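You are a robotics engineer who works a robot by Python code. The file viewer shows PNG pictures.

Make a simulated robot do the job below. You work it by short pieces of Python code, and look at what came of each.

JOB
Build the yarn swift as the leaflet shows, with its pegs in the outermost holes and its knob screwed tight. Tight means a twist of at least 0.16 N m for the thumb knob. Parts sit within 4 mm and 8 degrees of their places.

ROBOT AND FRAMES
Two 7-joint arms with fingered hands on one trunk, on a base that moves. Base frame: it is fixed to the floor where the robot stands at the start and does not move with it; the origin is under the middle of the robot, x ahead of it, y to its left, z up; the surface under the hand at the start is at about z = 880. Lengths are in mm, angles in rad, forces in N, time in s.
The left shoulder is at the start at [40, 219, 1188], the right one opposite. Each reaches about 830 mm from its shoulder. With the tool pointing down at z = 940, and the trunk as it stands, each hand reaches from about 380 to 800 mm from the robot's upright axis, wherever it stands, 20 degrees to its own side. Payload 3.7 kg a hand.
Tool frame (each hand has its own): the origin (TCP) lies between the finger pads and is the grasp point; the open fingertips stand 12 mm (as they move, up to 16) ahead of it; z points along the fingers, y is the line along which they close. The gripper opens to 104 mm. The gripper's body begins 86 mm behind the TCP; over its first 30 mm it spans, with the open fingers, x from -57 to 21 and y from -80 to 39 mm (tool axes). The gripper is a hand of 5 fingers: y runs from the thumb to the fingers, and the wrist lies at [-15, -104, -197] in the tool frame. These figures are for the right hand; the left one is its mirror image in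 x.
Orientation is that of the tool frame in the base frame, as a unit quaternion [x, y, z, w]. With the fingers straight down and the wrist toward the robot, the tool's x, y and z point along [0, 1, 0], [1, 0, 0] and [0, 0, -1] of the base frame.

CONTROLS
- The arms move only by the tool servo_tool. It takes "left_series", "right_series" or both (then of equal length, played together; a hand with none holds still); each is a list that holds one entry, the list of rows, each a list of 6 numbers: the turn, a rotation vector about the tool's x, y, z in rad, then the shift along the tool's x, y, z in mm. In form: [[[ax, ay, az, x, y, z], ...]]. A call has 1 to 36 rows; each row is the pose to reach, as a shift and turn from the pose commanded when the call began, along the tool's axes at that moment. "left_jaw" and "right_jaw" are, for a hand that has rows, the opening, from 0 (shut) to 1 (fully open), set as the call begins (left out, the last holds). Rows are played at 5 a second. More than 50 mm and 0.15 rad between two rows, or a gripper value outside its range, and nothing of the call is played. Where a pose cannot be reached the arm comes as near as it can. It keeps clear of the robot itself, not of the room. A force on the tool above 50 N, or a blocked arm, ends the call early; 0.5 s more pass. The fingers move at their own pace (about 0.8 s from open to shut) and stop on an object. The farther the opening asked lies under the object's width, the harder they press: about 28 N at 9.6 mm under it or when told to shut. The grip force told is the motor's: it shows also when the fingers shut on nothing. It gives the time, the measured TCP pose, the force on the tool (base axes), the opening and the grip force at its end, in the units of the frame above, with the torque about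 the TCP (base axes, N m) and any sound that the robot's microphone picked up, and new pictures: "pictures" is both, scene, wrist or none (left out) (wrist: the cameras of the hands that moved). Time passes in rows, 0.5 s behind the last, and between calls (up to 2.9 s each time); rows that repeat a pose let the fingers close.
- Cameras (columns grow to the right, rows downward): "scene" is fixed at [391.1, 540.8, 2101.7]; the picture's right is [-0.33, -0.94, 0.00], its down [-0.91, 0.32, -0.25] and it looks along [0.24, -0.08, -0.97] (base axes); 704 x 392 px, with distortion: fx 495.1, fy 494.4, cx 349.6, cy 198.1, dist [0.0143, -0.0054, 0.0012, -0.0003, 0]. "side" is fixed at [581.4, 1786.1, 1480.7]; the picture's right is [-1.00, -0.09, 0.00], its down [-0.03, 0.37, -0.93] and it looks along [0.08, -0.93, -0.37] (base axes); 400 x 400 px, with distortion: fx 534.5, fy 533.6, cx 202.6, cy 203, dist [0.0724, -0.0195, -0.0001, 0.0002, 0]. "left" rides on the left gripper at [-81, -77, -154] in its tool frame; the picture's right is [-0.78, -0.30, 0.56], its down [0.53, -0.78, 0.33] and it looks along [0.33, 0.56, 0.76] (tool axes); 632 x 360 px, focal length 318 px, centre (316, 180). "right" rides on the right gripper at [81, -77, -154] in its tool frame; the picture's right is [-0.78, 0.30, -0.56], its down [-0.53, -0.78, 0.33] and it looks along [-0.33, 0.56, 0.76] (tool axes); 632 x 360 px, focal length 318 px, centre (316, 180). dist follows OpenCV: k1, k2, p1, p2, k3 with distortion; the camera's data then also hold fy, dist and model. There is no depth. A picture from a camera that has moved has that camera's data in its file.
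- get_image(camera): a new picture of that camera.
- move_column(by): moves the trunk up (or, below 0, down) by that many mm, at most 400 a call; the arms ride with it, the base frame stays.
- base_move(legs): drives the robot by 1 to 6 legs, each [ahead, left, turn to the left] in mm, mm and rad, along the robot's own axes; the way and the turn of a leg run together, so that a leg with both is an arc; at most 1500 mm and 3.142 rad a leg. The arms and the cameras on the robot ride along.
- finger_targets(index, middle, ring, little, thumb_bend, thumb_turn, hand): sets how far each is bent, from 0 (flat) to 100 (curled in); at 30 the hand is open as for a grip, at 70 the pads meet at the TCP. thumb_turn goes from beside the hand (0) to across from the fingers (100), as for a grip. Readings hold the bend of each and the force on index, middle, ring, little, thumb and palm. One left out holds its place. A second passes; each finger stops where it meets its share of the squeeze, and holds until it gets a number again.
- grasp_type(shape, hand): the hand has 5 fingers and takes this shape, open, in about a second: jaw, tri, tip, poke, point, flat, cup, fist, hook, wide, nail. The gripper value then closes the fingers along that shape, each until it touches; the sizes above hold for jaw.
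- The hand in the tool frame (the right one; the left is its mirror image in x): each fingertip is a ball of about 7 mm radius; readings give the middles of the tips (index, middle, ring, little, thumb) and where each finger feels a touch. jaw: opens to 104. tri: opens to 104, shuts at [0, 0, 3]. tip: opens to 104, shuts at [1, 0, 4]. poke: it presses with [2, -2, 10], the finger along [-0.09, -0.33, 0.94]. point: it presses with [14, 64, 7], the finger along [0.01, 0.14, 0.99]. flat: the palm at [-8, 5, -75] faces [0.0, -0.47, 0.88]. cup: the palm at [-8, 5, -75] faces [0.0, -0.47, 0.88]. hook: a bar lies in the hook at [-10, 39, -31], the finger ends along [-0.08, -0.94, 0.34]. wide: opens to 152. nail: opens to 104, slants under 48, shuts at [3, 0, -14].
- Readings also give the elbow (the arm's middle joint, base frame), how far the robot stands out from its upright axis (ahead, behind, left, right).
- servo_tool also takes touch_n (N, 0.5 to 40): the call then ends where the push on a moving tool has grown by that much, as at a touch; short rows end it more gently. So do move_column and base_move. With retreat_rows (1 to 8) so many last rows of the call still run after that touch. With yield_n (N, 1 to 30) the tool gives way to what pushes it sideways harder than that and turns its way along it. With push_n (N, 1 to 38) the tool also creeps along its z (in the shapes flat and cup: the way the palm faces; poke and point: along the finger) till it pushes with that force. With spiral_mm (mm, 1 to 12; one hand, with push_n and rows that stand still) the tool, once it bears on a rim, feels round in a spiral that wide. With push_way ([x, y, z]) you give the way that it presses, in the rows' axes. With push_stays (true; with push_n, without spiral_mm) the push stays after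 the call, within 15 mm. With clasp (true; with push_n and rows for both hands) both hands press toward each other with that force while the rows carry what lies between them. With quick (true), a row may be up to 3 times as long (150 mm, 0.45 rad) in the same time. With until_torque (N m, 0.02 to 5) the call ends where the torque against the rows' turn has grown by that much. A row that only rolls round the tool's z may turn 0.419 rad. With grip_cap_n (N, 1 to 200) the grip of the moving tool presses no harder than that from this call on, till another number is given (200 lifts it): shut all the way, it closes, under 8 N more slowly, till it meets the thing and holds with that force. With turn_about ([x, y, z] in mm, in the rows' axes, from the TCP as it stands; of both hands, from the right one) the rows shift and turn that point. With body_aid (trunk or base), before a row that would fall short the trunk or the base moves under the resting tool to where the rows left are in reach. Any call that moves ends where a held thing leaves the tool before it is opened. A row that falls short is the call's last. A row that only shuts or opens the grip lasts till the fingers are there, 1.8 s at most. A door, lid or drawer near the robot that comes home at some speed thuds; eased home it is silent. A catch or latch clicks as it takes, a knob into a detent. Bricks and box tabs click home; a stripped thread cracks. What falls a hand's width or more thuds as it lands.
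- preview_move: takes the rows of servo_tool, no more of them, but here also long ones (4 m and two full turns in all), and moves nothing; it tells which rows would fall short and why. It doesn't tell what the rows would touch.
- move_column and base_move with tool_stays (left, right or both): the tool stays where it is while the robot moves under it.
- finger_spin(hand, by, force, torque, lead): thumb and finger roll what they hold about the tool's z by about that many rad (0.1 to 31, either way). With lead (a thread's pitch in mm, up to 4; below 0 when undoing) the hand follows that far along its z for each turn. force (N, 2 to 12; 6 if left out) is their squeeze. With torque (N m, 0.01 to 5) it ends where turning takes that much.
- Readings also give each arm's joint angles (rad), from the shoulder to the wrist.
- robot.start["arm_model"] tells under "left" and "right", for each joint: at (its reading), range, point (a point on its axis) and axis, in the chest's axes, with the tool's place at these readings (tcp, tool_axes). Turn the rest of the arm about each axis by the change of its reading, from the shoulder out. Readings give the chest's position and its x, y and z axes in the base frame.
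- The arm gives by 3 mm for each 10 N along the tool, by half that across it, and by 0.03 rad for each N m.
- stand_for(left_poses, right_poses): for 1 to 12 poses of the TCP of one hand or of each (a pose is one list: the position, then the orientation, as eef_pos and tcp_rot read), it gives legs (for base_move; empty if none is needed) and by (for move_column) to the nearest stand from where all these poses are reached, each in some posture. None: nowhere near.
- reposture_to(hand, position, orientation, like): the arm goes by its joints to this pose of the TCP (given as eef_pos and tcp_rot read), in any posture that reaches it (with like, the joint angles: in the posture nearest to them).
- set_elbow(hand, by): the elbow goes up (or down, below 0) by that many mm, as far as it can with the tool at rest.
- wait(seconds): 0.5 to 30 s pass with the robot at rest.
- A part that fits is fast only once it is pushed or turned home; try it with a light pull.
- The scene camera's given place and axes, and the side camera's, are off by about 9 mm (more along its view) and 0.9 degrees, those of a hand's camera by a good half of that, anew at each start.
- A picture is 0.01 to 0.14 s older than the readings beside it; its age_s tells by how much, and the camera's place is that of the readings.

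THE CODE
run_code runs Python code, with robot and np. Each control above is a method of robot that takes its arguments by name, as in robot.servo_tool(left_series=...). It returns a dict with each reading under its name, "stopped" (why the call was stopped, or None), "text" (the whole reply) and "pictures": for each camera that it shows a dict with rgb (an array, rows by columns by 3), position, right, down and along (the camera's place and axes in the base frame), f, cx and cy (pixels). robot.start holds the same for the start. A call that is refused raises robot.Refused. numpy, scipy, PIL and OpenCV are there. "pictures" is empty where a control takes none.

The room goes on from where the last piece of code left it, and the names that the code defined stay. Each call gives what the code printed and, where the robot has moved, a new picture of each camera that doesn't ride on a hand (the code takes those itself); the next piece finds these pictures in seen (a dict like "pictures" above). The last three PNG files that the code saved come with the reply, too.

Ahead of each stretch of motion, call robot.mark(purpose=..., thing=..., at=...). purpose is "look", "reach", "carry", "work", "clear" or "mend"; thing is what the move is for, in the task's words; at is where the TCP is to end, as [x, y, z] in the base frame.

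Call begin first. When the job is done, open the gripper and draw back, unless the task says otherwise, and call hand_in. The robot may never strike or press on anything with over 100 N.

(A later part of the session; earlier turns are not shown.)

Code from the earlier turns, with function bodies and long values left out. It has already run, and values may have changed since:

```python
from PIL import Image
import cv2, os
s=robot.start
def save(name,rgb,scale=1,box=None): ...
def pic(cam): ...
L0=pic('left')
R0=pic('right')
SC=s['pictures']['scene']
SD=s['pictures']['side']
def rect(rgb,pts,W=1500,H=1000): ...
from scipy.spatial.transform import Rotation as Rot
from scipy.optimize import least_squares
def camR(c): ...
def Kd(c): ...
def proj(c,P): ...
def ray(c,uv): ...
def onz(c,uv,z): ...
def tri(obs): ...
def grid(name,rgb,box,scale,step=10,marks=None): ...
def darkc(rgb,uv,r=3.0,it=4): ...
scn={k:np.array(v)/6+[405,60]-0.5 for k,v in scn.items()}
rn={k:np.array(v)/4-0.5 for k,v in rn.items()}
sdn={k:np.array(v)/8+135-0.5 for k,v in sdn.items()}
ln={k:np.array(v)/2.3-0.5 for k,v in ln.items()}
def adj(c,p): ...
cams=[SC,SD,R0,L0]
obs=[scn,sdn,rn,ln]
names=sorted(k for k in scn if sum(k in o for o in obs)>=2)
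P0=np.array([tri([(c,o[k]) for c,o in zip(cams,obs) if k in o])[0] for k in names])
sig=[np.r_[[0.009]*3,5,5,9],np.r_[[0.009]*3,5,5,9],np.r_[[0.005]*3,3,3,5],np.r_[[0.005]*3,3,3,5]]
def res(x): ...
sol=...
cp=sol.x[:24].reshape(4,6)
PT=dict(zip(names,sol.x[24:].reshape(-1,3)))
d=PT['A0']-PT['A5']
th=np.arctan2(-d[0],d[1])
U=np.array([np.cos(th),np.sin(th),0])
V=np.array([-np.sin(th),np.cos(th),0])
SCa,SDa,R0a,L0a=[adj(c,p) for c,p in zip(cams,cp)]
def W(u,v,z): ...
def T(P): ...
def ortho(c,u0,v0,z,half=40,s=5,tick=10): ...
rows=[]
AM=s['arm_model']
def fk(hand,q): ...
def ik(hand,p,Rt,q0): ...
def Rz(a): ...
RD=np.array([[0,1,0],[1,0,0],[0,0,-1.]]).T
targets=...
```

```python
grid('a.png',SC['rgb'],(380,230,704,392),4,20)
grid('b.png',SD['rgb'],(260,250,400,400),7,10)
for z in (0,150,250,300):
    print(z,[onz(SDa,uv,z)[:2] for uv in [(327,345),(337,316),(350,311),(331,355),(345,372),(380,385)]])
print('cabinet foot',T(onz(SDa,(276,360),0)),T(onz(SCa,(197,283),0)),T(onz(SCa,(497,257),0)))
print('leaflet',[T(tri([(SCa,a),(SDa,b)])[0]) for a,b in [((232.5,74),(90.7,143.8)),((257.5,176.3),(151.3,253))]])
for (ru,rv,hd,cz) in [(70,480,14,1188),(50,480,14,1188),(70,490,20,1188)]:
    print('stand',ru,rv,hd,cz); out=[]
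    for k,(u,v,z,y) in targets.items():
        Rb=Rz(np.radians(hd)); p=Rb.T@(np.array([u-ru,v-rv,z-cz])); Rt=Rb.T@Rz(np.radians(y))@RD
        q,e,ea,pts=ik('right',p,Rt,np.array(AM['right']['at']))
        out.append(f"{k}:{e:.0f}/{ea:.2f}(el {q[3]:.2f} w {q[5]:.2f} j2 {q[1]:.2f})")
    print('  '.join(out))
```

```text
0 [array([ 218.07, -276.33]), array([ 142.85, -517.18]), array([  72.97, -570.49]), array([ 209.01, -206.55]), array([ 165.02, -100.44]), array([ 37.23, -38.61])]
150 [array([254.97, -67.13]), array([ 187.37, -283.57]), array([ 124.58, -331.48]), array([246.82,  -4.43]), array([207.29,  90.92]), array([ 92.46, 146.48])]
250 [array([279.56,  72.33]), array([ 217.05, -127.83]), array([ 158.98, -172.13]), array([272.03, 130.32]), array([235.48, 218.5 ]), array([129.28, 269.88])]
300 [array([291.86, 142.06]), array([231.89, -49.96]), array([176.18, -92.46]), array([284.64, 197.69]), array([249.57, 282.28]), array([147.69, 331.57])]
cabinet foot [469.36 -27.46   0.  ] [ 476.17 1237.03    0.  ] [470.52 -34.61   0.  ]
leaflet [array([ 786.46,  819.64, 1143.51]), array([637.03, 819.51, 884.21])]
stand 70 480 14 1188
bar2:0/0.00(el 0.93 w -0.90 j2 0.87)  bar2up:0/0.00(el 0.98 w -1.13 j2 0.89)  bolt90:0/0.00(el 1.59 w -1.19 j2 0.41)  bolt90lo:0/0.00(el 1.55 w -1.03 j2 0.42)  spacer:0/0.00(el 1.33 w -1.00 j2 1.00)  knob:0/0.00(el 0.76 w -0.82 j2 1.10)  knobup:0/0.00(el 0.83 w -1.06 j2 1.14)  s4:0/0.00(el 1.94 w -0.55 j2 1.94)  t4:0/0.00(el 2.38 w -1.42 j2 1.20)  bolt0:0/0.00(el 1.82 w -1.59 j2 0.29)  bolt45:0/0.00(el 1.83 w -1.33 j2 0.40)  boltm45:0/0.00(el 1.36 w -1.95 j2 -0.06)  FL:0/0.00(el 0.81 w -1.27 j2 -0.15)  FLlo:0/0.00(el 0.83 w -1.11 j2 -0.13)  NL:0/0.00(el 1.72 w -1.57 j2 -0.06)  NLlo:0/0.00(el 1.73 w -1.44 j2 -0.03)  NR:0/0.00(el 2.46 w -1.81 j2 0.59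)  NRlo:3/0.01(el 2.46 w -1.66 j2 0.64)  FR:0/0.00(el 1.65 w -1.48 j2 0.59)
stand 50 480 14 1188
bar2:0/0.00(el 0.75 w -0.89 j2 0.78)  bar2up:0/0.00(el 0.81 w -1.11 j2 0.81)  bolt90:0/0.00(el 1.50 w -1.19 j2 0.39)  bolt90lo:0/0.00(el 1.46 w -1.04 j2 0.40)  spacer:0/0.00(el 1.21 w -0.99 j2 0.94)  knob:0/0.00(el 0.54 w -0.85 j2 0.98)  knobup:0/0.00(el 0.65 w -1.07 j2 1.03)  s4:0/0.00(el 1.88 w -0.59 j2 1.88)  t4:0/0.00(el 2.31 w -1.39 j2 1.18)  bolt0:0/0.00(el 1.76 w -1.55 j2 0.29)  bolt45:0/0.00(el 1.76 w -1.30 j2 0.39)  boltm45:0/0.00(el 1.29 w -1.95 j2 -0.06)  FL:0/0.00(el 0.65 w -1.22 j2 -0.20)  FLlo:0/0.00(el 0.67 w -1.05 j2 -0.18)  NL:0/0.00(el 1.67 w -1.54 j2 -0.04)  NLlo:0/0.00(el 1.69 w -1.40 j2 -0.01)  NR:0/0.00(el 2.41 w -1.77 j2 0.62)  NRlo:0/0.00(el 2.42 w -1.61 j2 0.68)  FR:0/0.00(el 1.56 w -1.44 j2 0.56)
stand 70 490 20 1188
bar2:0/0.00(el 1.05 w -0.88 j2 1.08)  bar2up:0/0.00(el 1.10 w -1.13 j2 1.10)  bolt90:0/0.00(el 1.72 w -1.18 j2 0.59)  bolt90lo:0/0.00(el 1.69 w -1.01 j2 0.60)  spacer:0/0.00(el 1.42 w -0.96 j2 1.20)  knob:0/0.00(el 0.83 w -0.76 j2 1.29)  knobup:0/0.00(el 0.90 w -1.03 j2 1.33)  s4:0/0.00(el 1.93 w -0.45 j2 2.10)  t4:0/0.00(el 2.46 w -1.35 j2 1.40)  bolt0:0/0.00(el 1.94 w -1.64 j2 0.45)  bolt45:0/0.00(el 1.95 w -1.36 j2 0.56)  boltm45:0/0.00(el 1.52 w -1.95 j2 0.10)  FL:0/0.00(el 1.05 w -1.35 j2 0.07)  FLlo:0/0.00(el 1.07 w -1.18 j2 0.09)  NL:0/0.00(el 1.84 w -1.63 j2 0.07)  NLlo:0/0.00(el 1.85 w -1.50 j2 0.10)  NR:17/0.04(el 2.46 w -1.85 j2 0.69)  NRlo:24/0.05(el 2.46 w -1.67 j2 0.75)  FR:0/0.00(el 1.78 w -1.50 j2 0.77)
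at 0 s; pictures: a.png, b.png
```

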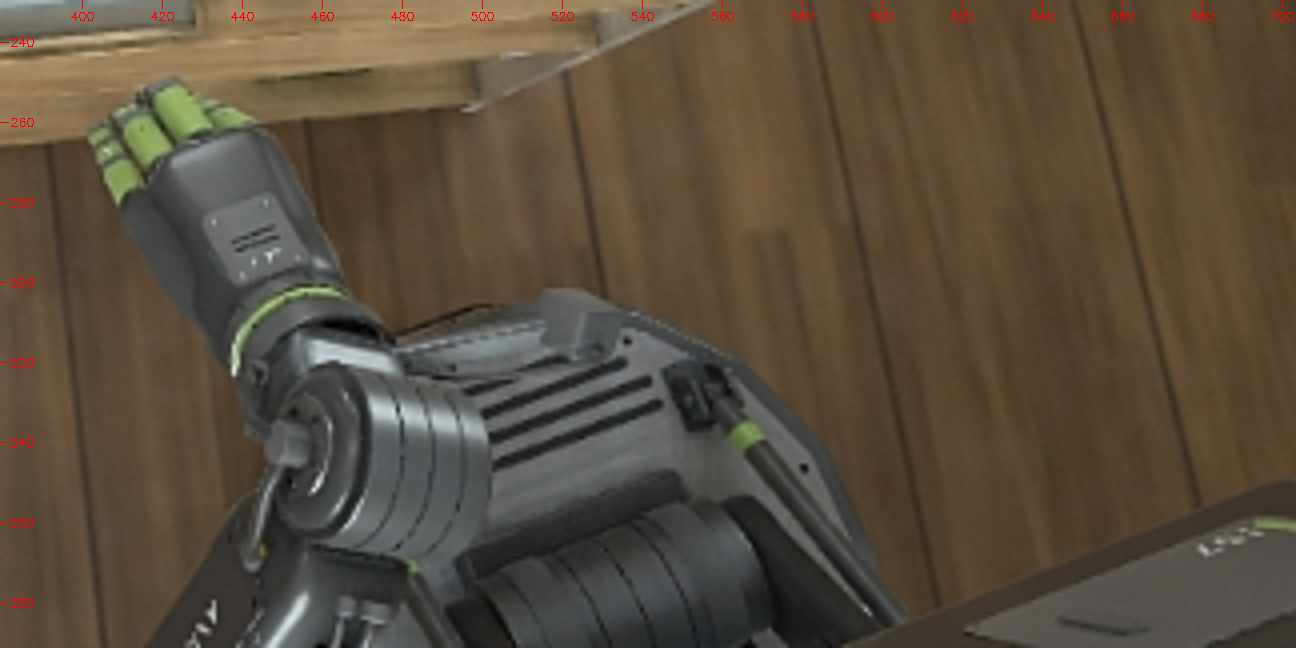

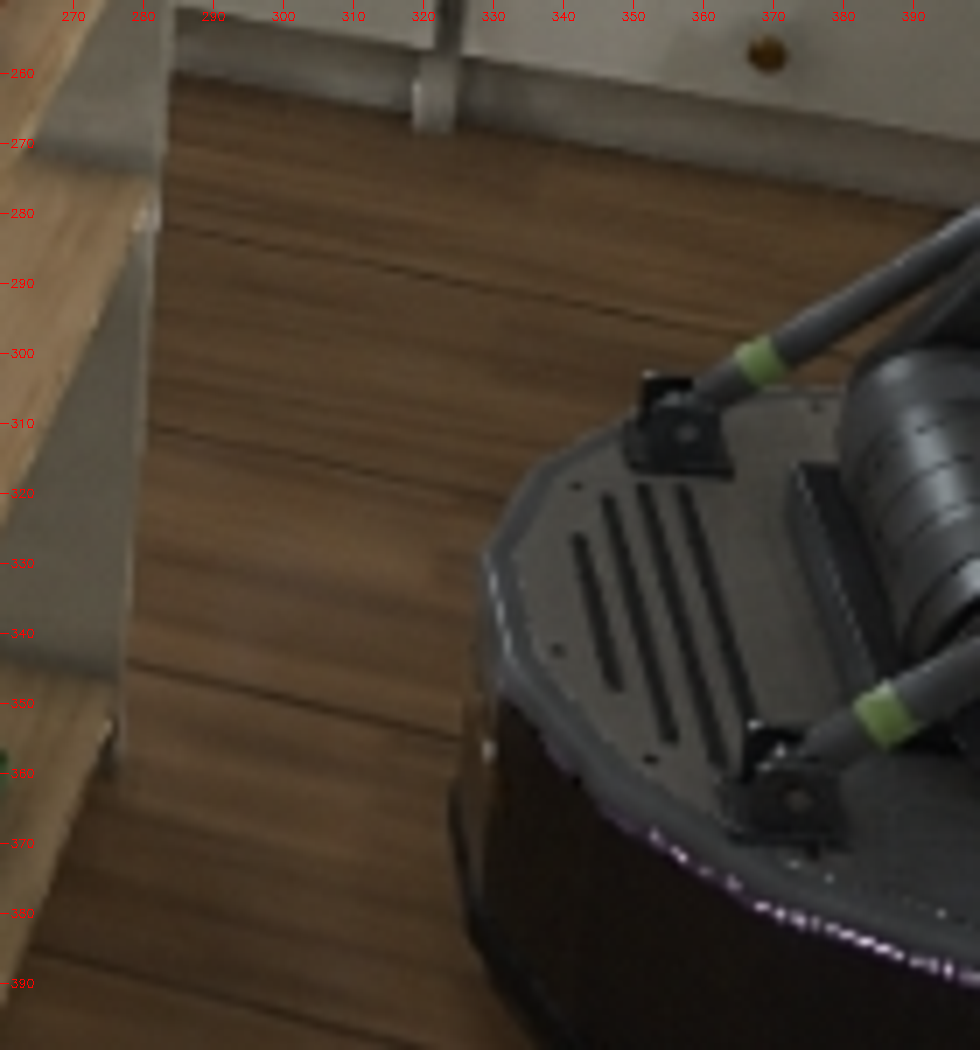

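```python
import time
ST=dict(s)
LOG=[]
def upd(r):
    global ST
    ST={**ST,**{k:v for k,v in r.items() if k!='pictures'}}
    LOG.append({k:v for k,v in r.items() if k!='pictures'})
    return r
def pose(h='right',r=None):
    r=r or ST
    return np.array(r[h+'_eef_pos'],float),Rot.from_quat(r[h+'_tcp_rot']).as_matrix()
VIEWS={}
def snap(name,h='right'):
    c=pic(h); c=dict(c); c['hand']=h; c['tcp'],c['Rt']=pose(h); c['st']=dict(ST); VIEWS[name]=c; return c
for nm,c,h in (('R0',R0,'right'),('L0',L0,'left')):
    c=dict(c); c['hand']=h; c['tcp'],c['Rt']=pose(h); c['st']=dict(ST); VIEWS[nm]=c
g=W(55,480,0)
robot.mark(purpose='reach',thing='cross bar of the base',at=[511+g[0],-98+g[1],1139])
r=upd(robot.base_move(legs=[[float(g[0]),float(g[1]),0.0]]))
print(r['text'])
R1=snap('R1'); L1=snap('L1','left')
save('a.png',R1['rgb'],2.3); save('b.png',L1['rgb'],2.3)
```

```text
clock: 3.5
left_eef_pos: [572.4, 810.6, 1135.5]
left_tcp_rot: [0.705, 0.71, -0.002, 0.0]
left_contact_force: [-0.3, -0.6, 0.1]
left_moment: [-0.04, -0.03, 0.0]
left_width: 103.6
left_finger_force: 0.1
left_shape: jaw
left_bend: [30.0, 30.0, 30.0, 30.0, 30.0, 97.0]
left_finger forces: [0.0, 0.0, 0.0, 0.0, 0.0, 0.0]
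left_fingertips: [[-5.6, 58.0, 3.5], [11.4, 58.8, 4.5], [28.2, 60.4, 0.0], [42.4, 56.3, -19.0], [-0.4, -58.9, 2.2]]
left_joint angles: [0.916, 1.279, -0.227, 2.14, 1.361, -1.765, 0.621]
left_elbow: [301.5, 973.2, 1144.8]
right_eef_pos: [686.8, 357.2, 1137.4]
right_tcp_rot: [0.706, 0.709, -0.002, 0.001]
right_contact_force: [-0.4, 0.5, -0.3]
right_moment: [-0.03, 0.0, 0.02]
right_width: 103.6
right_finger_force: 0.1
right_shape: jaw
right_bend: [30.0, 30.0, 30.0, 30.0, 30.0, 97.0]
right_finger forces: [0.1, 0.0, 0.1, 0.0, 0.0, 0.0]
right_fingertips: [[5.8, 57.4, 3.0], [-10.7, 58.8, 4.4], [-27.8, 59.1, 0.1], [-43.4, 57.0, -19.2], [0.9, -59.1, 1.7]]
right_joint angles: [1.632, 0.539, -1.15, 1.815, 1.105, -1.766, 1.124]
right_elbow: [498.8, 84.9, 1215.0]
trunk travel left (down, up): [-425.0, 46.0]
robot x, y, heading: [176.7, 455.3, 0.006]
stands out: [587.0, 326.0, 599.0, 435.0]
chest position: [178.0, 453.4, 1187.7]
chest axes: [[1.0, 0.006, -0.0022], [-0.006, 1.0, -0.0018], [0.0021, 0.0018, 1.0]]
at 4 s; pictures: scene, side, a.png, b.png
```

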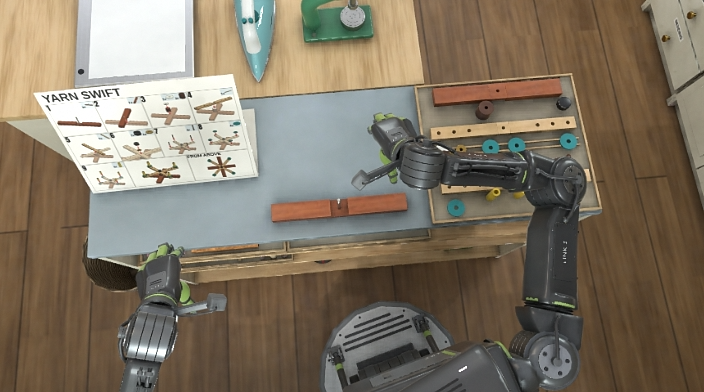

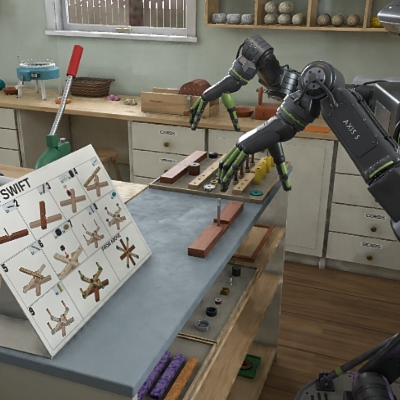

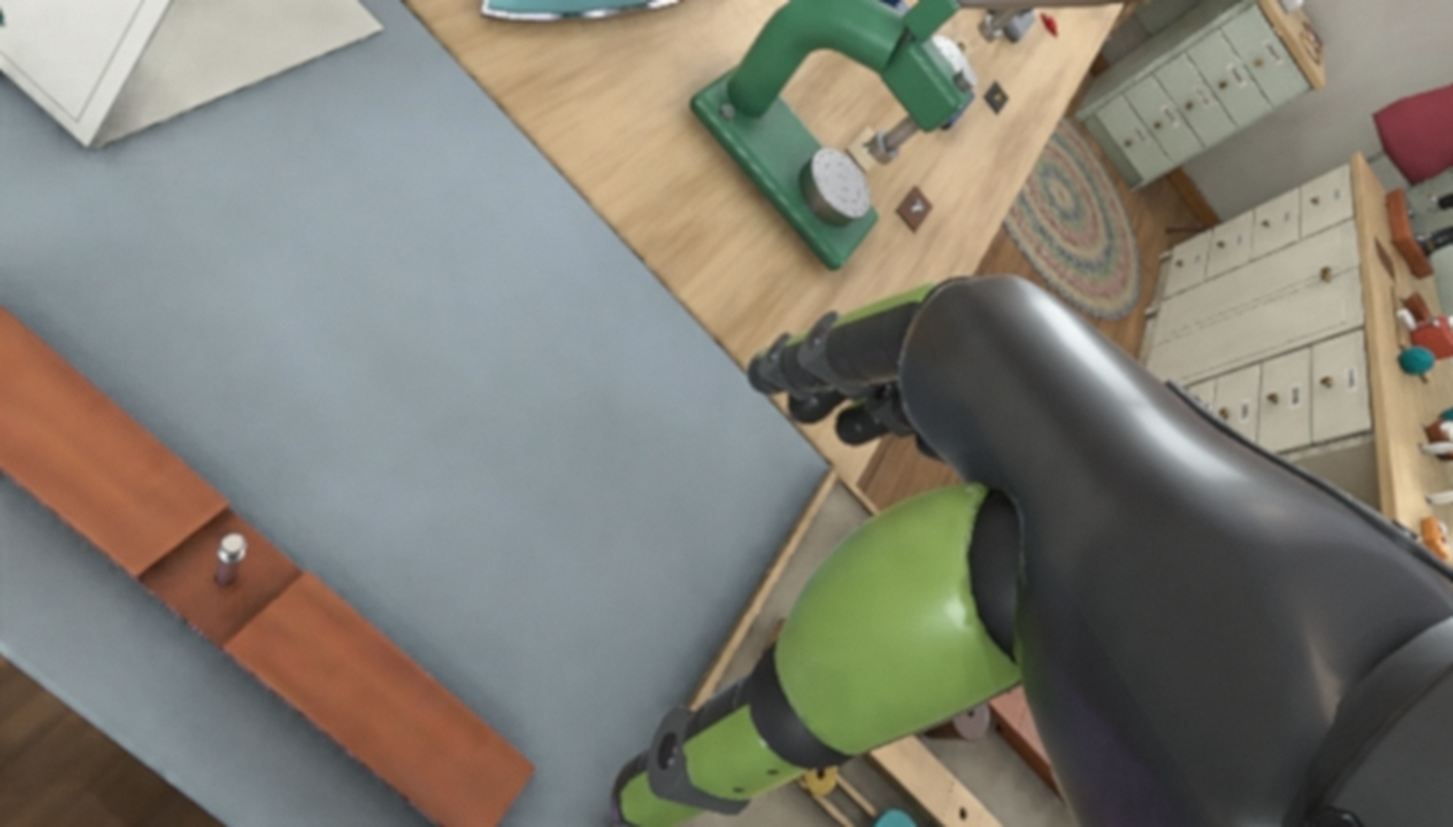

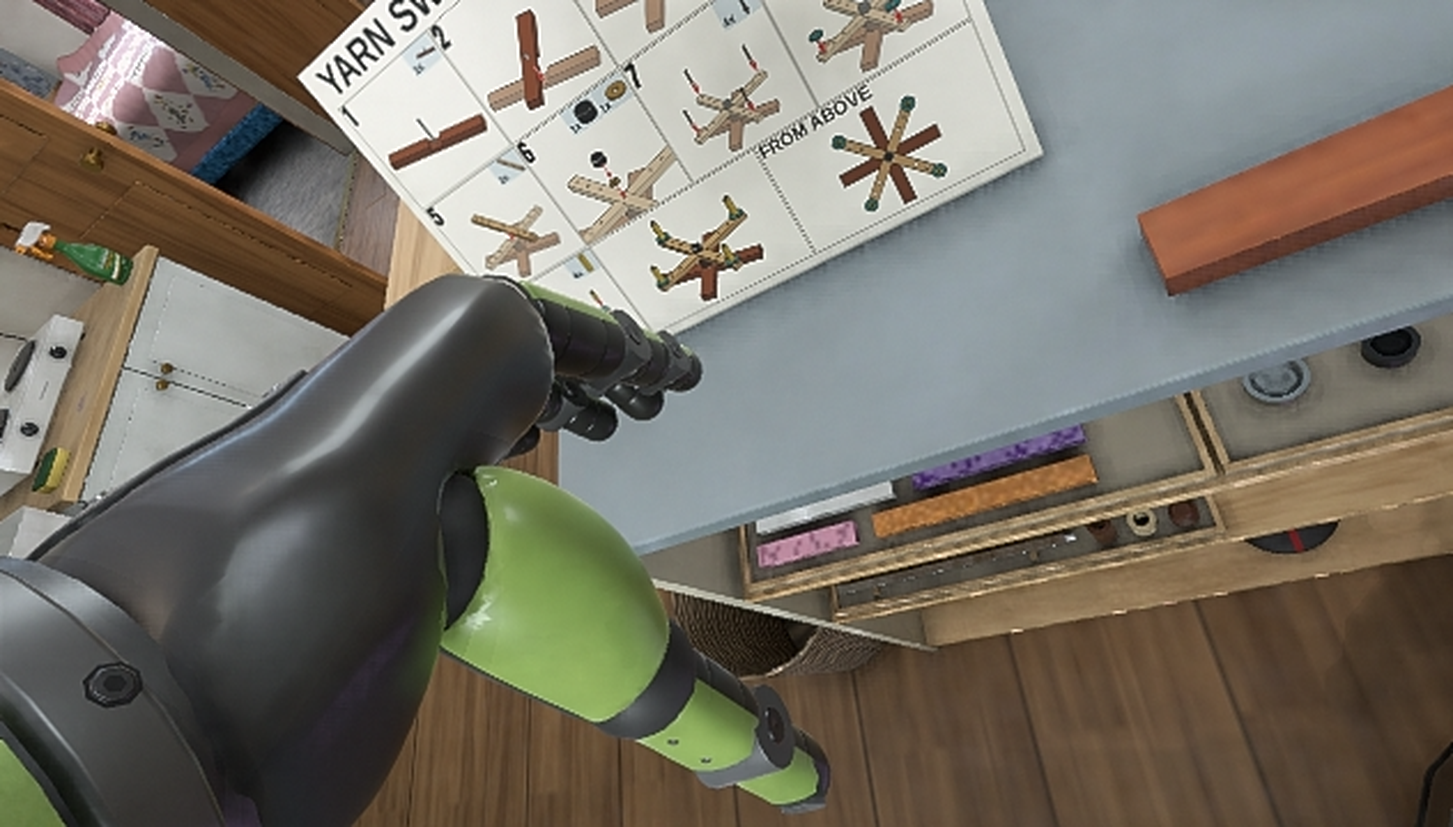

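```python
print(ST['right_tcp_rot'],ST['right_eef_pos'])
save('a.png',L1['rgb'],4.5,(125,0,460,150))
from scipy.spatial.transform import Slerp
def Ryaw(deg,lean=0,roll=0):
    return Rz(th+np.radians(deg))@RD@Rot.from_rotvec([np.radians(lean),0,0]).as_matrix()@Rot.from_rotvec([0,np.radians(roll),0]).as_matrix()
def yawof(R):
    y=R[:,1]; return np.degrees(np.arctan2(y[1],y[0])-th)
def plan(h,wps,vmax=42,wmax=0.125,vend=6,vstart=10,acc=14,blend=35,start=None):
    """wps: list of (pos, R or None). Rounded corners, eased speed. Returns absolute poses."""
    p0,R0_=start or pose(h)
    P=[p0]+[np.array(w[0],float) for w in wps]; Rs=[R0_]
    for w in wps: Rs.append(w[1] if w[1] is not None else Rs[-1])
    RV=np.array([Rot.from_matrix(R@R0_.T).as_rotvec() for R in Rs])
    X=np.c_[np.array(P),RV*vmax/wmax]
    pts=[X[0]]
    for i in range(1,len(X)-1):
        a=X[i-1]-X[i]; b=X[i+1]-X[i]; la=np.linalg.norm(a); lb=np.linalg.norm(b)
        if la<1e-6 or lb<1e-6: continue
        A=X[i]+a/la*min(blend,la*0.45); B=X[i]+b/lb*min(blend,lb*0.45)
        for t in np.linspace(0,1,12): pts.append((1-t)**2*A+2*t*(1-t)*X[i]+t*t*B)
    pts.append(X[-1]); pts=np.array(pts)
    dd=np.diff(pts,axis=0); ds=np.maximum(np.linalg.norm(dd[:,:3],axis=1),np.linalg.norm(dd[:,3:],axis=1))+1e-9
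    S=np.r_[0,np.cumsum(ds)]; Ltot=S[-1]
    n=1
    while True:
        v=np.array([min(vmax,vstart+acc*i,vend+acc*(n-1-i)) for i in range(n)],float)
        if v.sum()>=Ltot: break
        n+=1
    ss=np.cumsum(v)*Ltot/v.sum()
    Y=np.array([np.interp(ss,S,pts[:,j]) for j in range(6)]).T
    return [(y[:3],Rot.from_rotvec(y[3:]*wmax/vmax).as_matrix()@R0_) for y in Y]
def torows(h,poses):
    p0,R0_=pose(h)
    return [[float(x) for x in np.r_[Rot.from_matrix(R0_.T@R).as_rotvec(),R0_.T@(p-p0)]] for p,R in poses]
def show(r,h='right'):
    p,R=pose(h,r)
    tl=Rot.from_matrix(Ryaw(yawof(R)).T@R).as_rotvec()
    print(f"t={r['clock']} {h} uvz={T(p)} yaw={yawof(R):.2f} tilt={np.degrees(tl[:2])} F={r[h+'_contact_force']} M={r[h+'_moment']} w={r[h+'_width']} grip={r[h+'_finger_force']} ff={r[h+'_finger forces']} stopped={r['stopped']}")
    known=('clock','left_','right_','trunk travel','robot x','stands out','chest ')
    ex=[l for l in r['text'].split('\n') if not l.startswith(known)]
    if ex: print('   ',' | '.join(ex))
def go(wps,h='right',jaw=None,hold=0,pv=False,pk={},**kw):
    rows=torows(h,plan(h,wps,**pk)); rows+= [rows[-1]]*hold
    if pv:
        r=robot.preview_move(**{h+'_series':[rows]}); print(len(rows),r['text']); return r
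    a={h+'_series':[rows]}
    if jaw is not None: a[h+'_jaw']=float(jaw)
    r=upd(robot.servo_tool(**a,**kw)); show(r,h); return r
go([(W(809,174.3,990),Ryaw(0))],pv=True)
go([(W(809,174.3,990),Ryaw(0)),(W(809,174.3,906),None)],pv=True)
print(T(pose()[0]),yawof(pose()[1]))
```

```text
[0.706, 0.709, -0.002, 0.001] [686.8, 357.2, 1137.4]
14 every row is in reach
right fingertips at the last pose, as now bent (base frame): [[884.0, -40.0, 988.0], [881.0, -56.0, 987.0], [877.0, -73.0, 990.0], [871.0, -87.0, 1009.0], [769.0, -17.0, 989.0]]
16 every row is in reach
right fingertips at the last pose, as now bent (base frame): [[884.0, -39.0, 904.0], [881.0, -56.0, 903.0], [877.0, -73.0, 906.0], [871.0, -87.0, 925.0], [769.0, -17.0, 905.0]]
[ 577.75  515.26 1137.4 ] 14.49217498653181
at 4 s; pictures: scene, side, a.png
```

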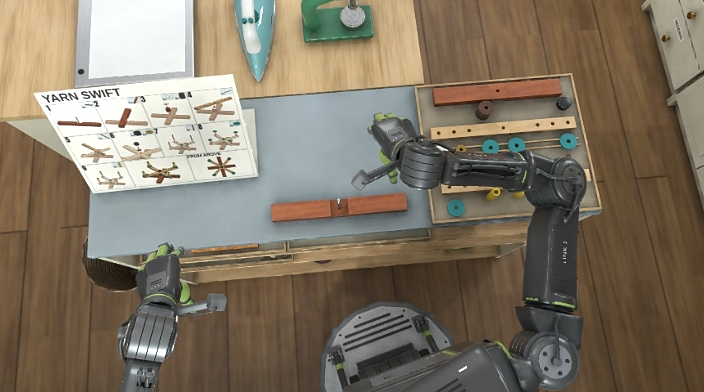

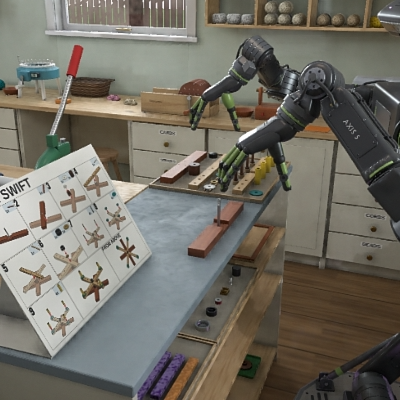

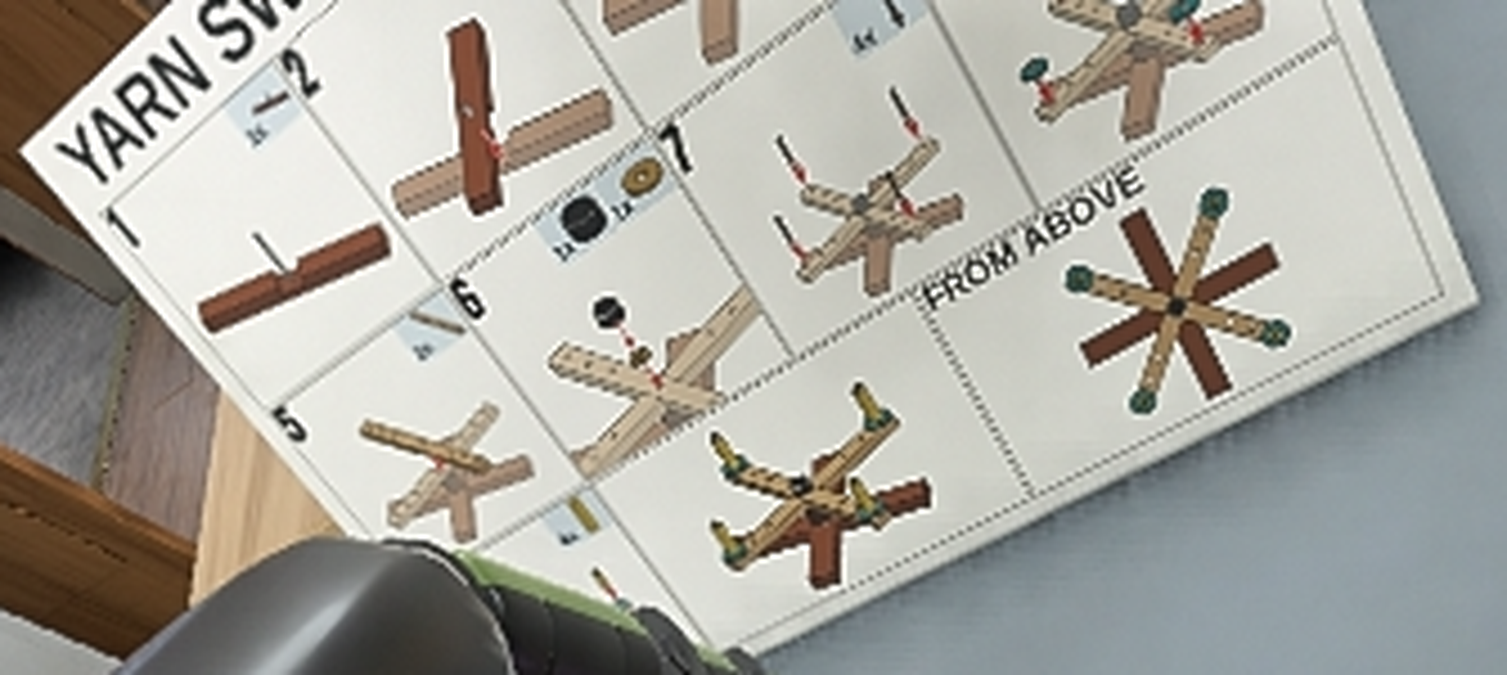

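```python
robot.mark(purpose='reach',thing='cross bar of the base',at=W(809,176,907).tolist())
r=go([(W(800,190,1010),Ryaw(0)),(W(809,176,960),None)],jaw=0.6)
print(r['right_fingertips'],r['right_bend'],r['right_joint angles'],r['chest position'])
R2=snap('R2'); save('a.png',R2['rgb'],2.3)
```

```text
t=7.4 right uvz=[808.6 174.6 962.1] yaw=0.12 tilt=[0.18 0.14] F=[-0.3, 0.3, 0.1] M=[-0.03, 0.0, 0.02] w=62.8 grip=0.0 ff=[0.1, 0.0, 0.1, 0.1, 0.0, 0.1] stopped=None
    right joints allow a turn about the tool's z of: [1.222, -0.524]
[[5.6, 38.3, 3.5], [-10.8, 38.2, 4.5], [-26.9, 39.2, -0.8], [-42.3, 40.6, -12.4], [0.7, -38.6, 3.2]] [46.0, 46.0, 46.0, 46.0, 46.0, 99.0] [1.309, 0.885, -1.119, 0.937, 1.119, -1.044, 0.291] [177.5, 449.4, 1185.1]
at 7 s; pictures: scene, side, a.png
```

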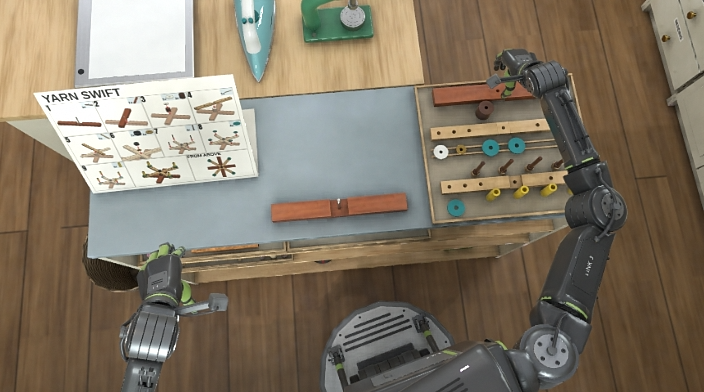

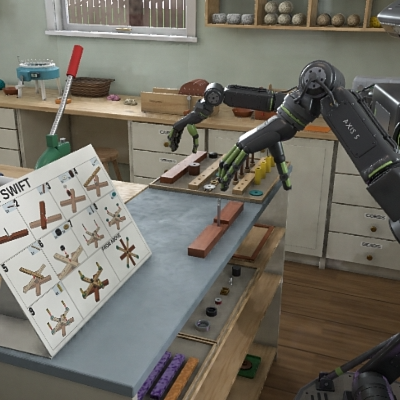

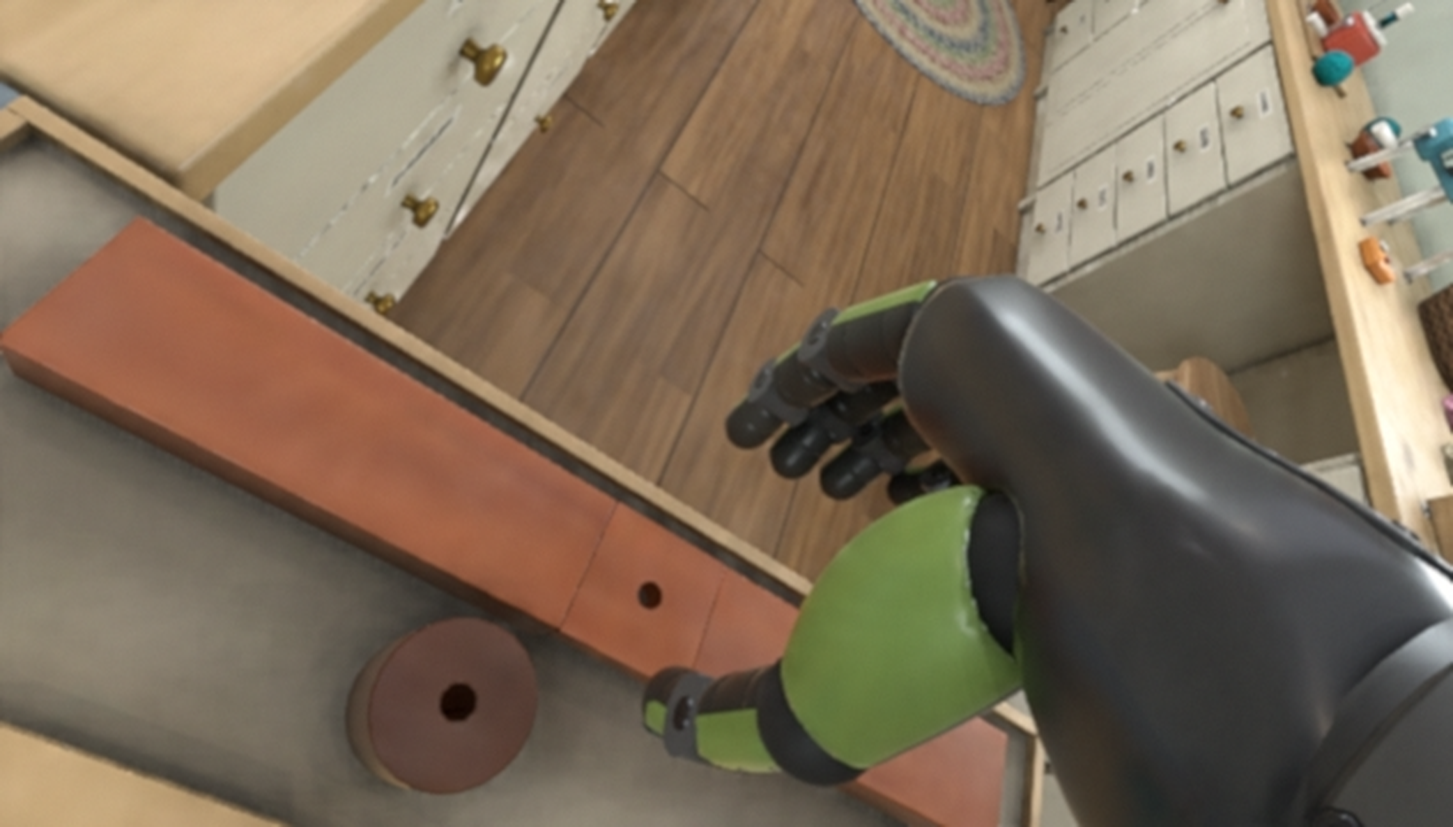

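```python
from scipy.ndimage import map_coordinates, gaussian_filter1d
def edge_search(rgb,pts,nrm,rng=3.0,sign=0,ch=None):
    t=np.arange(-rng-1.5,rng+1.51,0.25)
    Q=pts[:,None,:]+t[None,:,None]*nrm[:,None,:]
    ok=(Q[...,0].min(1)>0)&(Q[...,1].min(1)>0)&(Q[...,0].max(1)<rgb.shape[1]-1)&(Q[...,1].max(1)<rgb.shape[0]-1)
    pr=np.stack([map_coordinates(rgb[...,k].astype(float),[Q[...,1],Q[...,0]],order=1,mode='nearest') for k in range(3)],-1)
    g=gaussian_filter1d(pr,2.0,axis=1,order=1)
    if ch is not None: m=g@np.array(ch,float)
    elif sign: m=sign*g.sum(-1)
    else: m=np.linalg.norm(g,axis=-1)
    m2=np.where(np.abs(t)<=rng,m,-1e9); i=m2.argmax(1); k=np.arange(len(i))
    a,b,c=m[k,i-1],m[k,i],m[k,i+1]; off=np.clip(0.5*(a-c)/(a-2*b+c-1e-9),-1,1)
    tt=t[i]+off*0.25
    ok&=np.abs(tt)<rng-0.1
    return pts+tt[:,None]*nrm,b,ok
def linefit(rgb,a,b,rng=2.5,**kw):
    a=np.array(a,float);b=np.array(b,float)
    for it in range(2):
        d=(b-a)/np.linalg.norm(b-a); n=np.array([-d[1],d[0]])
        N=max(8,int(np.linalg.norm(b-a))); pts=a+(b-a)*np.linspace(0.12,0.88,N)[:,None]
        q,w,ok=edge_search(rgb,pts,np.tile(n,(N,1)),rng,**kw); q=q[ok]
        s_=(q-a)@d; e=(q-a)@n
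        f=least_squares(lambda x:x[0]+x[1]*s_/100-e,[np.median(e),0],loss='cauchy',f_scale=0.25).x
        L=np.linalg.norm(b-a); b=b+n*(f[0]+f[1]*L/100); a=a+n*f[0]; rng=1.5
    return a,b
def isect(l1,l2):
    A=np.array([l1[1]-l1[0],l2[0]-l2[1]]).T; t=np.linalg.solve(A,l2[0]-l1[0]); return l1[0]+t[0]*(l1[1]-l1[0])
def corner(rgb,c,a,b,sc=1,**kw):
    c,a,b=[np.array(x)/sc-(0.5 if sc!=1 else 0) for x in (c,a,b)]
    return isect(linefit(rgb,c,a,**kw),linefit(rgb,c,b,**kw))
def circfit(c,C,r,rng=3.0,arc=None,fixr=False,R=np.eye(3),N=90,**kw):
    """circle in the plane through C (normal R[:,2]); returns centre, radius, rms px, n"""
    C=np.array(C,float)
    ang=np.radians(np.linspace(0,360,N,endpoint=False) if arc is None else np.concatenate([np.arange(a,b,360/N) for a,b in arc]))
    E=np.cos(ang)[:,None]*R[:,0]+np.sin(ang)[:,None]*R[:,1]; Tn=-np.sin(ang)[:,None]*R[:,0]+np.cos(ang)[:,None]*R[:,1]
    for it in range(4):
        p=proj(c,C+r*E); t=proj(c,C+r*E+0.01*Tn)-p; t/=np.linalg.norm(t,axis=1)[:,None]
        n=np.c_[t[:,1],-t[:,0]]; n*=np.sign(((proj(c,C+(r+0.1)*E)-p)*n).sum(1))[:,None]
        q,w,ok=edge_search(c['rgb'],p,n,rng,**kw); ok&=w>0.25*np.percentile(w,75)
        def f(x): return ((proj(c,C+x[0]*R[:,0]+x[1]*R[:,1]+(r+(0 if fixr else x[2]))*E[ok])-q[ok])*n[ok]).sum(1)
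        so=least_squares(f,[0,0,0],loss='cauchy',f_scale=0.3); x=so.x
        C=C+x[0]*R[:,0]+x[1]*R[:,1]; r=r+(0 if fixr else x[2]); rng=max(1.5,rng*0.6)
    return C,r,float(np.median(np.abs(so.fun))),int(ok.sum())
VIEWS['SC']=dict(SC,hand='scene'); VIEWS['SD']=dict(SD,hand='side')
MOUNT=dict(scene=cp[0].copy(),side=cp[1].copy(),right=cp[2].copy(),left=cp[3].copy())
def cam(n):
    c=VIEWS[n] if isinstance(n,str) else n
    return adj(c,MOUNT[c['hand']])
OBS=dict(SC=dict(scn),SD=dict(sdn),R0=dict(rn),L0=dict(ln),R1={},R2={},L1={})
del OBS['SC']['knob'],OBS['SD']['knob']
for k in ('c2b','c2c'): del OBS['SD'][k]
o=OBS['R1']; im=R1['rgb']
o['n1']=corner(im,(228,507),(139,577),(20,325),2.3); o['n2']=corner(im,(139,577),(228,507),(10,480),2.3)
o['n3']=corner(im,(303,572),(225,650),(534,771),2.3); o['n4']=corner(im,(225,650),(303,572),(420,812),2.3)
o['c1b']=corner(im,(534,771),(303,572),(498,824),2.3); o['bolt']=np.array([232,543])/2.3-.5
o['B1']=darkc(im,np.array([963,814])/2.3-.5,2.5)
o=OBS['R2']; im=R2['rgb']
o['c2a']=corner(im,(140,217),(600,492),(10,333),2.3); o['c2d']=corner(im,(0,342),(540,620),(130,226),2.3)
for k,uv,r_ in (('bar2',(650,595),4.3),('spacer',(458,702),4.3)):
    c=cam('R2'); C,rr,e,n=circfit(c,onz(c,np.array(uv)/2.3-.5,PT[k][2]),r_,sign=1); o[k]=proj(c,C)[0]; print(k,T(C),rr,e,n)
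o=OBS['L1']; im=L1['rgb']
o['c1a']=corner(im,(1138,215),(1440,95),(1168,278),2.3)
o=OBS['SC']; im=SC['rgb']
def sc8(p): return np.array(p)/8+[260,175]-0.5
for k,(a,b,c_) in dict(n1=((560,199),(569,328),(300,220)),n2=((569,328),(560,199),(300,353)),n3=((701,180),(712,319),(1000,154)),n4=((712,319),(701,180),(1000,293))).items():
    o[k]=corner(im,sc8(a),sc8(b),sc8(c_),rng=1.5)
for k in ('n1','n2','n3','n4'): PT[k]=onz(cam('SC'),o[k],900)
grid('a.png',R1['rgb'],(0,180,260,360),5,20,marks=np.array(list(OBS['R1'].values())))
GROUPS=[['A0','A1','A2','A3','A4','A5','B0','B1','B2','Bc','B3','B4','B5'],['c1a','c1b','c1c','c1d','n1','n2','n3','n4'],['bar2','c2a','c2d'],['t1','t2','t3'],['s1','s2','s3','s4'],['p1','p2','p3','p4']]
SIGM=dict(scene=np.r_[[0.009]*3,5,5,9],side=np.r_[[0.009]*3,5,5,9],right=np.r_[[0.005]*3,3,3,5],left=np.r_[[0.005]*3,3,3,5])
def BA(verbose=True):
    nm=sorted({k for o in OBS.values() for k in o if sum(k in o2 for o2 in OBS.values())>=2})
    ix={k:i for i,k in enumerate(nm)}; ms=list(MOUNT); vs=list(OBS)
    P0=np.array([PT[k] if k in PT else tri([(cam(v),OBS[v][k]) for v in vs if k in OBS[v]])[0] for k in nm])
    def res(x,detail=False):
        M=dict(zip(ms,x[:24].reshape(4,6))); P=x[24:].reshape(-1,3); r=[M[m]/SIGM[m] for m in ms]; D={}
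        for v in vs:
            ks=[k for k in OBS[v] if k in ix]
            if not ks: continue
            e=proj(adj(VIEWS[v],M[VIEWS[v]['hand']]),P[[ix[k] for k in ks]])-np.array([OBS[v][k] for k in ks]); r.append(e.ravel()/0.3); D[v]=dict(zip(ks,e))
        for g in GROUPS:
            z=np.array([P[ix[k],2] for k in g if k in ix])
            if len(z)>1: r.append((z-z.mean())/0.2)
        return D if detail else np.concatenate(r)
    so=least_squares(res,np.r_[np.concatenate([MOUNT[m] for m in ms]),P0.ravel()],loss='soft_l1',x_scale=np.r_[np.tile([.001]*3+[1]*3,4),np.ones(P0.size)])
    for m,p in zip(ms,so.x[:24].reshape(4,6)): MOUNT[m]=p
    PT.update(zip(nm,so.x[24:].reshape(-1,3)))
    if verbose:
        sd=np.sqrt(np.diag(np.linalg.inv(so.jac.T@so.jac)))[:24].reshape(4,6)
        for m,e in zip(ms,sd): print(m,np.degrees(MOUNT[m][:3]),MOUNT[m][3:],'+-',np.degrees(e[:3]),e[3:])
        for v,d in res(so.x,True).items(): print(v,'rms %.2f'%np.sqrt(np.mean(np.array(list(d.values()))**2)),{k:e.round(1).tolist() for k,e in d.items() if np.abs(e).max()>0.8})
BA()
for k in ['bar2','c2a','c2d','spacer','bolt','n1','n2','n3','n4','c1a','c1b','A0','A5','white']: print(k,T(PT[k]))
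c=cam('R2'); tips=np.array(ST['right_fingertips'])@R2['Rt'].T+R2['tcp']
grid('b.png',R2['rgb'],(240,120,440,350),5,20,marks=proj(c,tips))
```

```text
bar2 [808.69 172.54 908.94] 4.073346836909298 0.038532746961486564 90
spacer [757.57 214.71 922.73] 4.213592234980314 0.08695500387679538 90
scene [-0.26  0.07  0.27] [ 6.17  5.46 -8.74] +- [0.19 0.19 0.05] [4.38 4.09 3.98]
side [ 0.07 -0.34 -0.79] [ 5.26 -0.2  -0.16] +- [0.11 0.11 0.18] [3.67 3.65 5.27]
right [-0.28 -0.3  -0.03] [-1.62  2.45 -3.7 ] +- [0.13 0.13 0.09] [2.61 2.6  3.28]
left [-0.14  0.19  0.24] [  0.98   3.44 -11.7 ] +- [0.2  0.26 0.21] [2.58 2.73 3.86]
SC rms 0.22 {'c2d': [0.9, 0.1], 'c1c': [0.3, -1.0]}
SD rms 0.22 {'c1d': [0.2, 1.1]}
R0 rms 0.10 {}
L0 rms 0.71 {'c1c': [0.0, 3.0]}
R1 rms 19.37 {'B1': [-51.4, -51.1]}
R2 rms 0.05 {}
L1 rms 0.19 {}
bar2 [801.88 172.21 909.8 ]
c2a [824.01 341.15 909.7 ]
c2d [780.05 341.05 909.75]
spacer [750.54 214.55 924.8 ]
bolt [526.12 616.54 972.85]
n1 [547.94 638.58 902.96]
n2 [504.05 638.44 902.97]
n3 [547.99 594.06 902.97]
n4 [503.73 593.72 902.97]
c1a [549.13 785.61 902.96]
c1b [547.82 447.09 902.88]
A0 [552.87 334.58 904.76]
A5 [552.84  -3.91 904.84]
white [649.18 341.79 898.84]
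at 7 s; pictures: a.png, b.png
```

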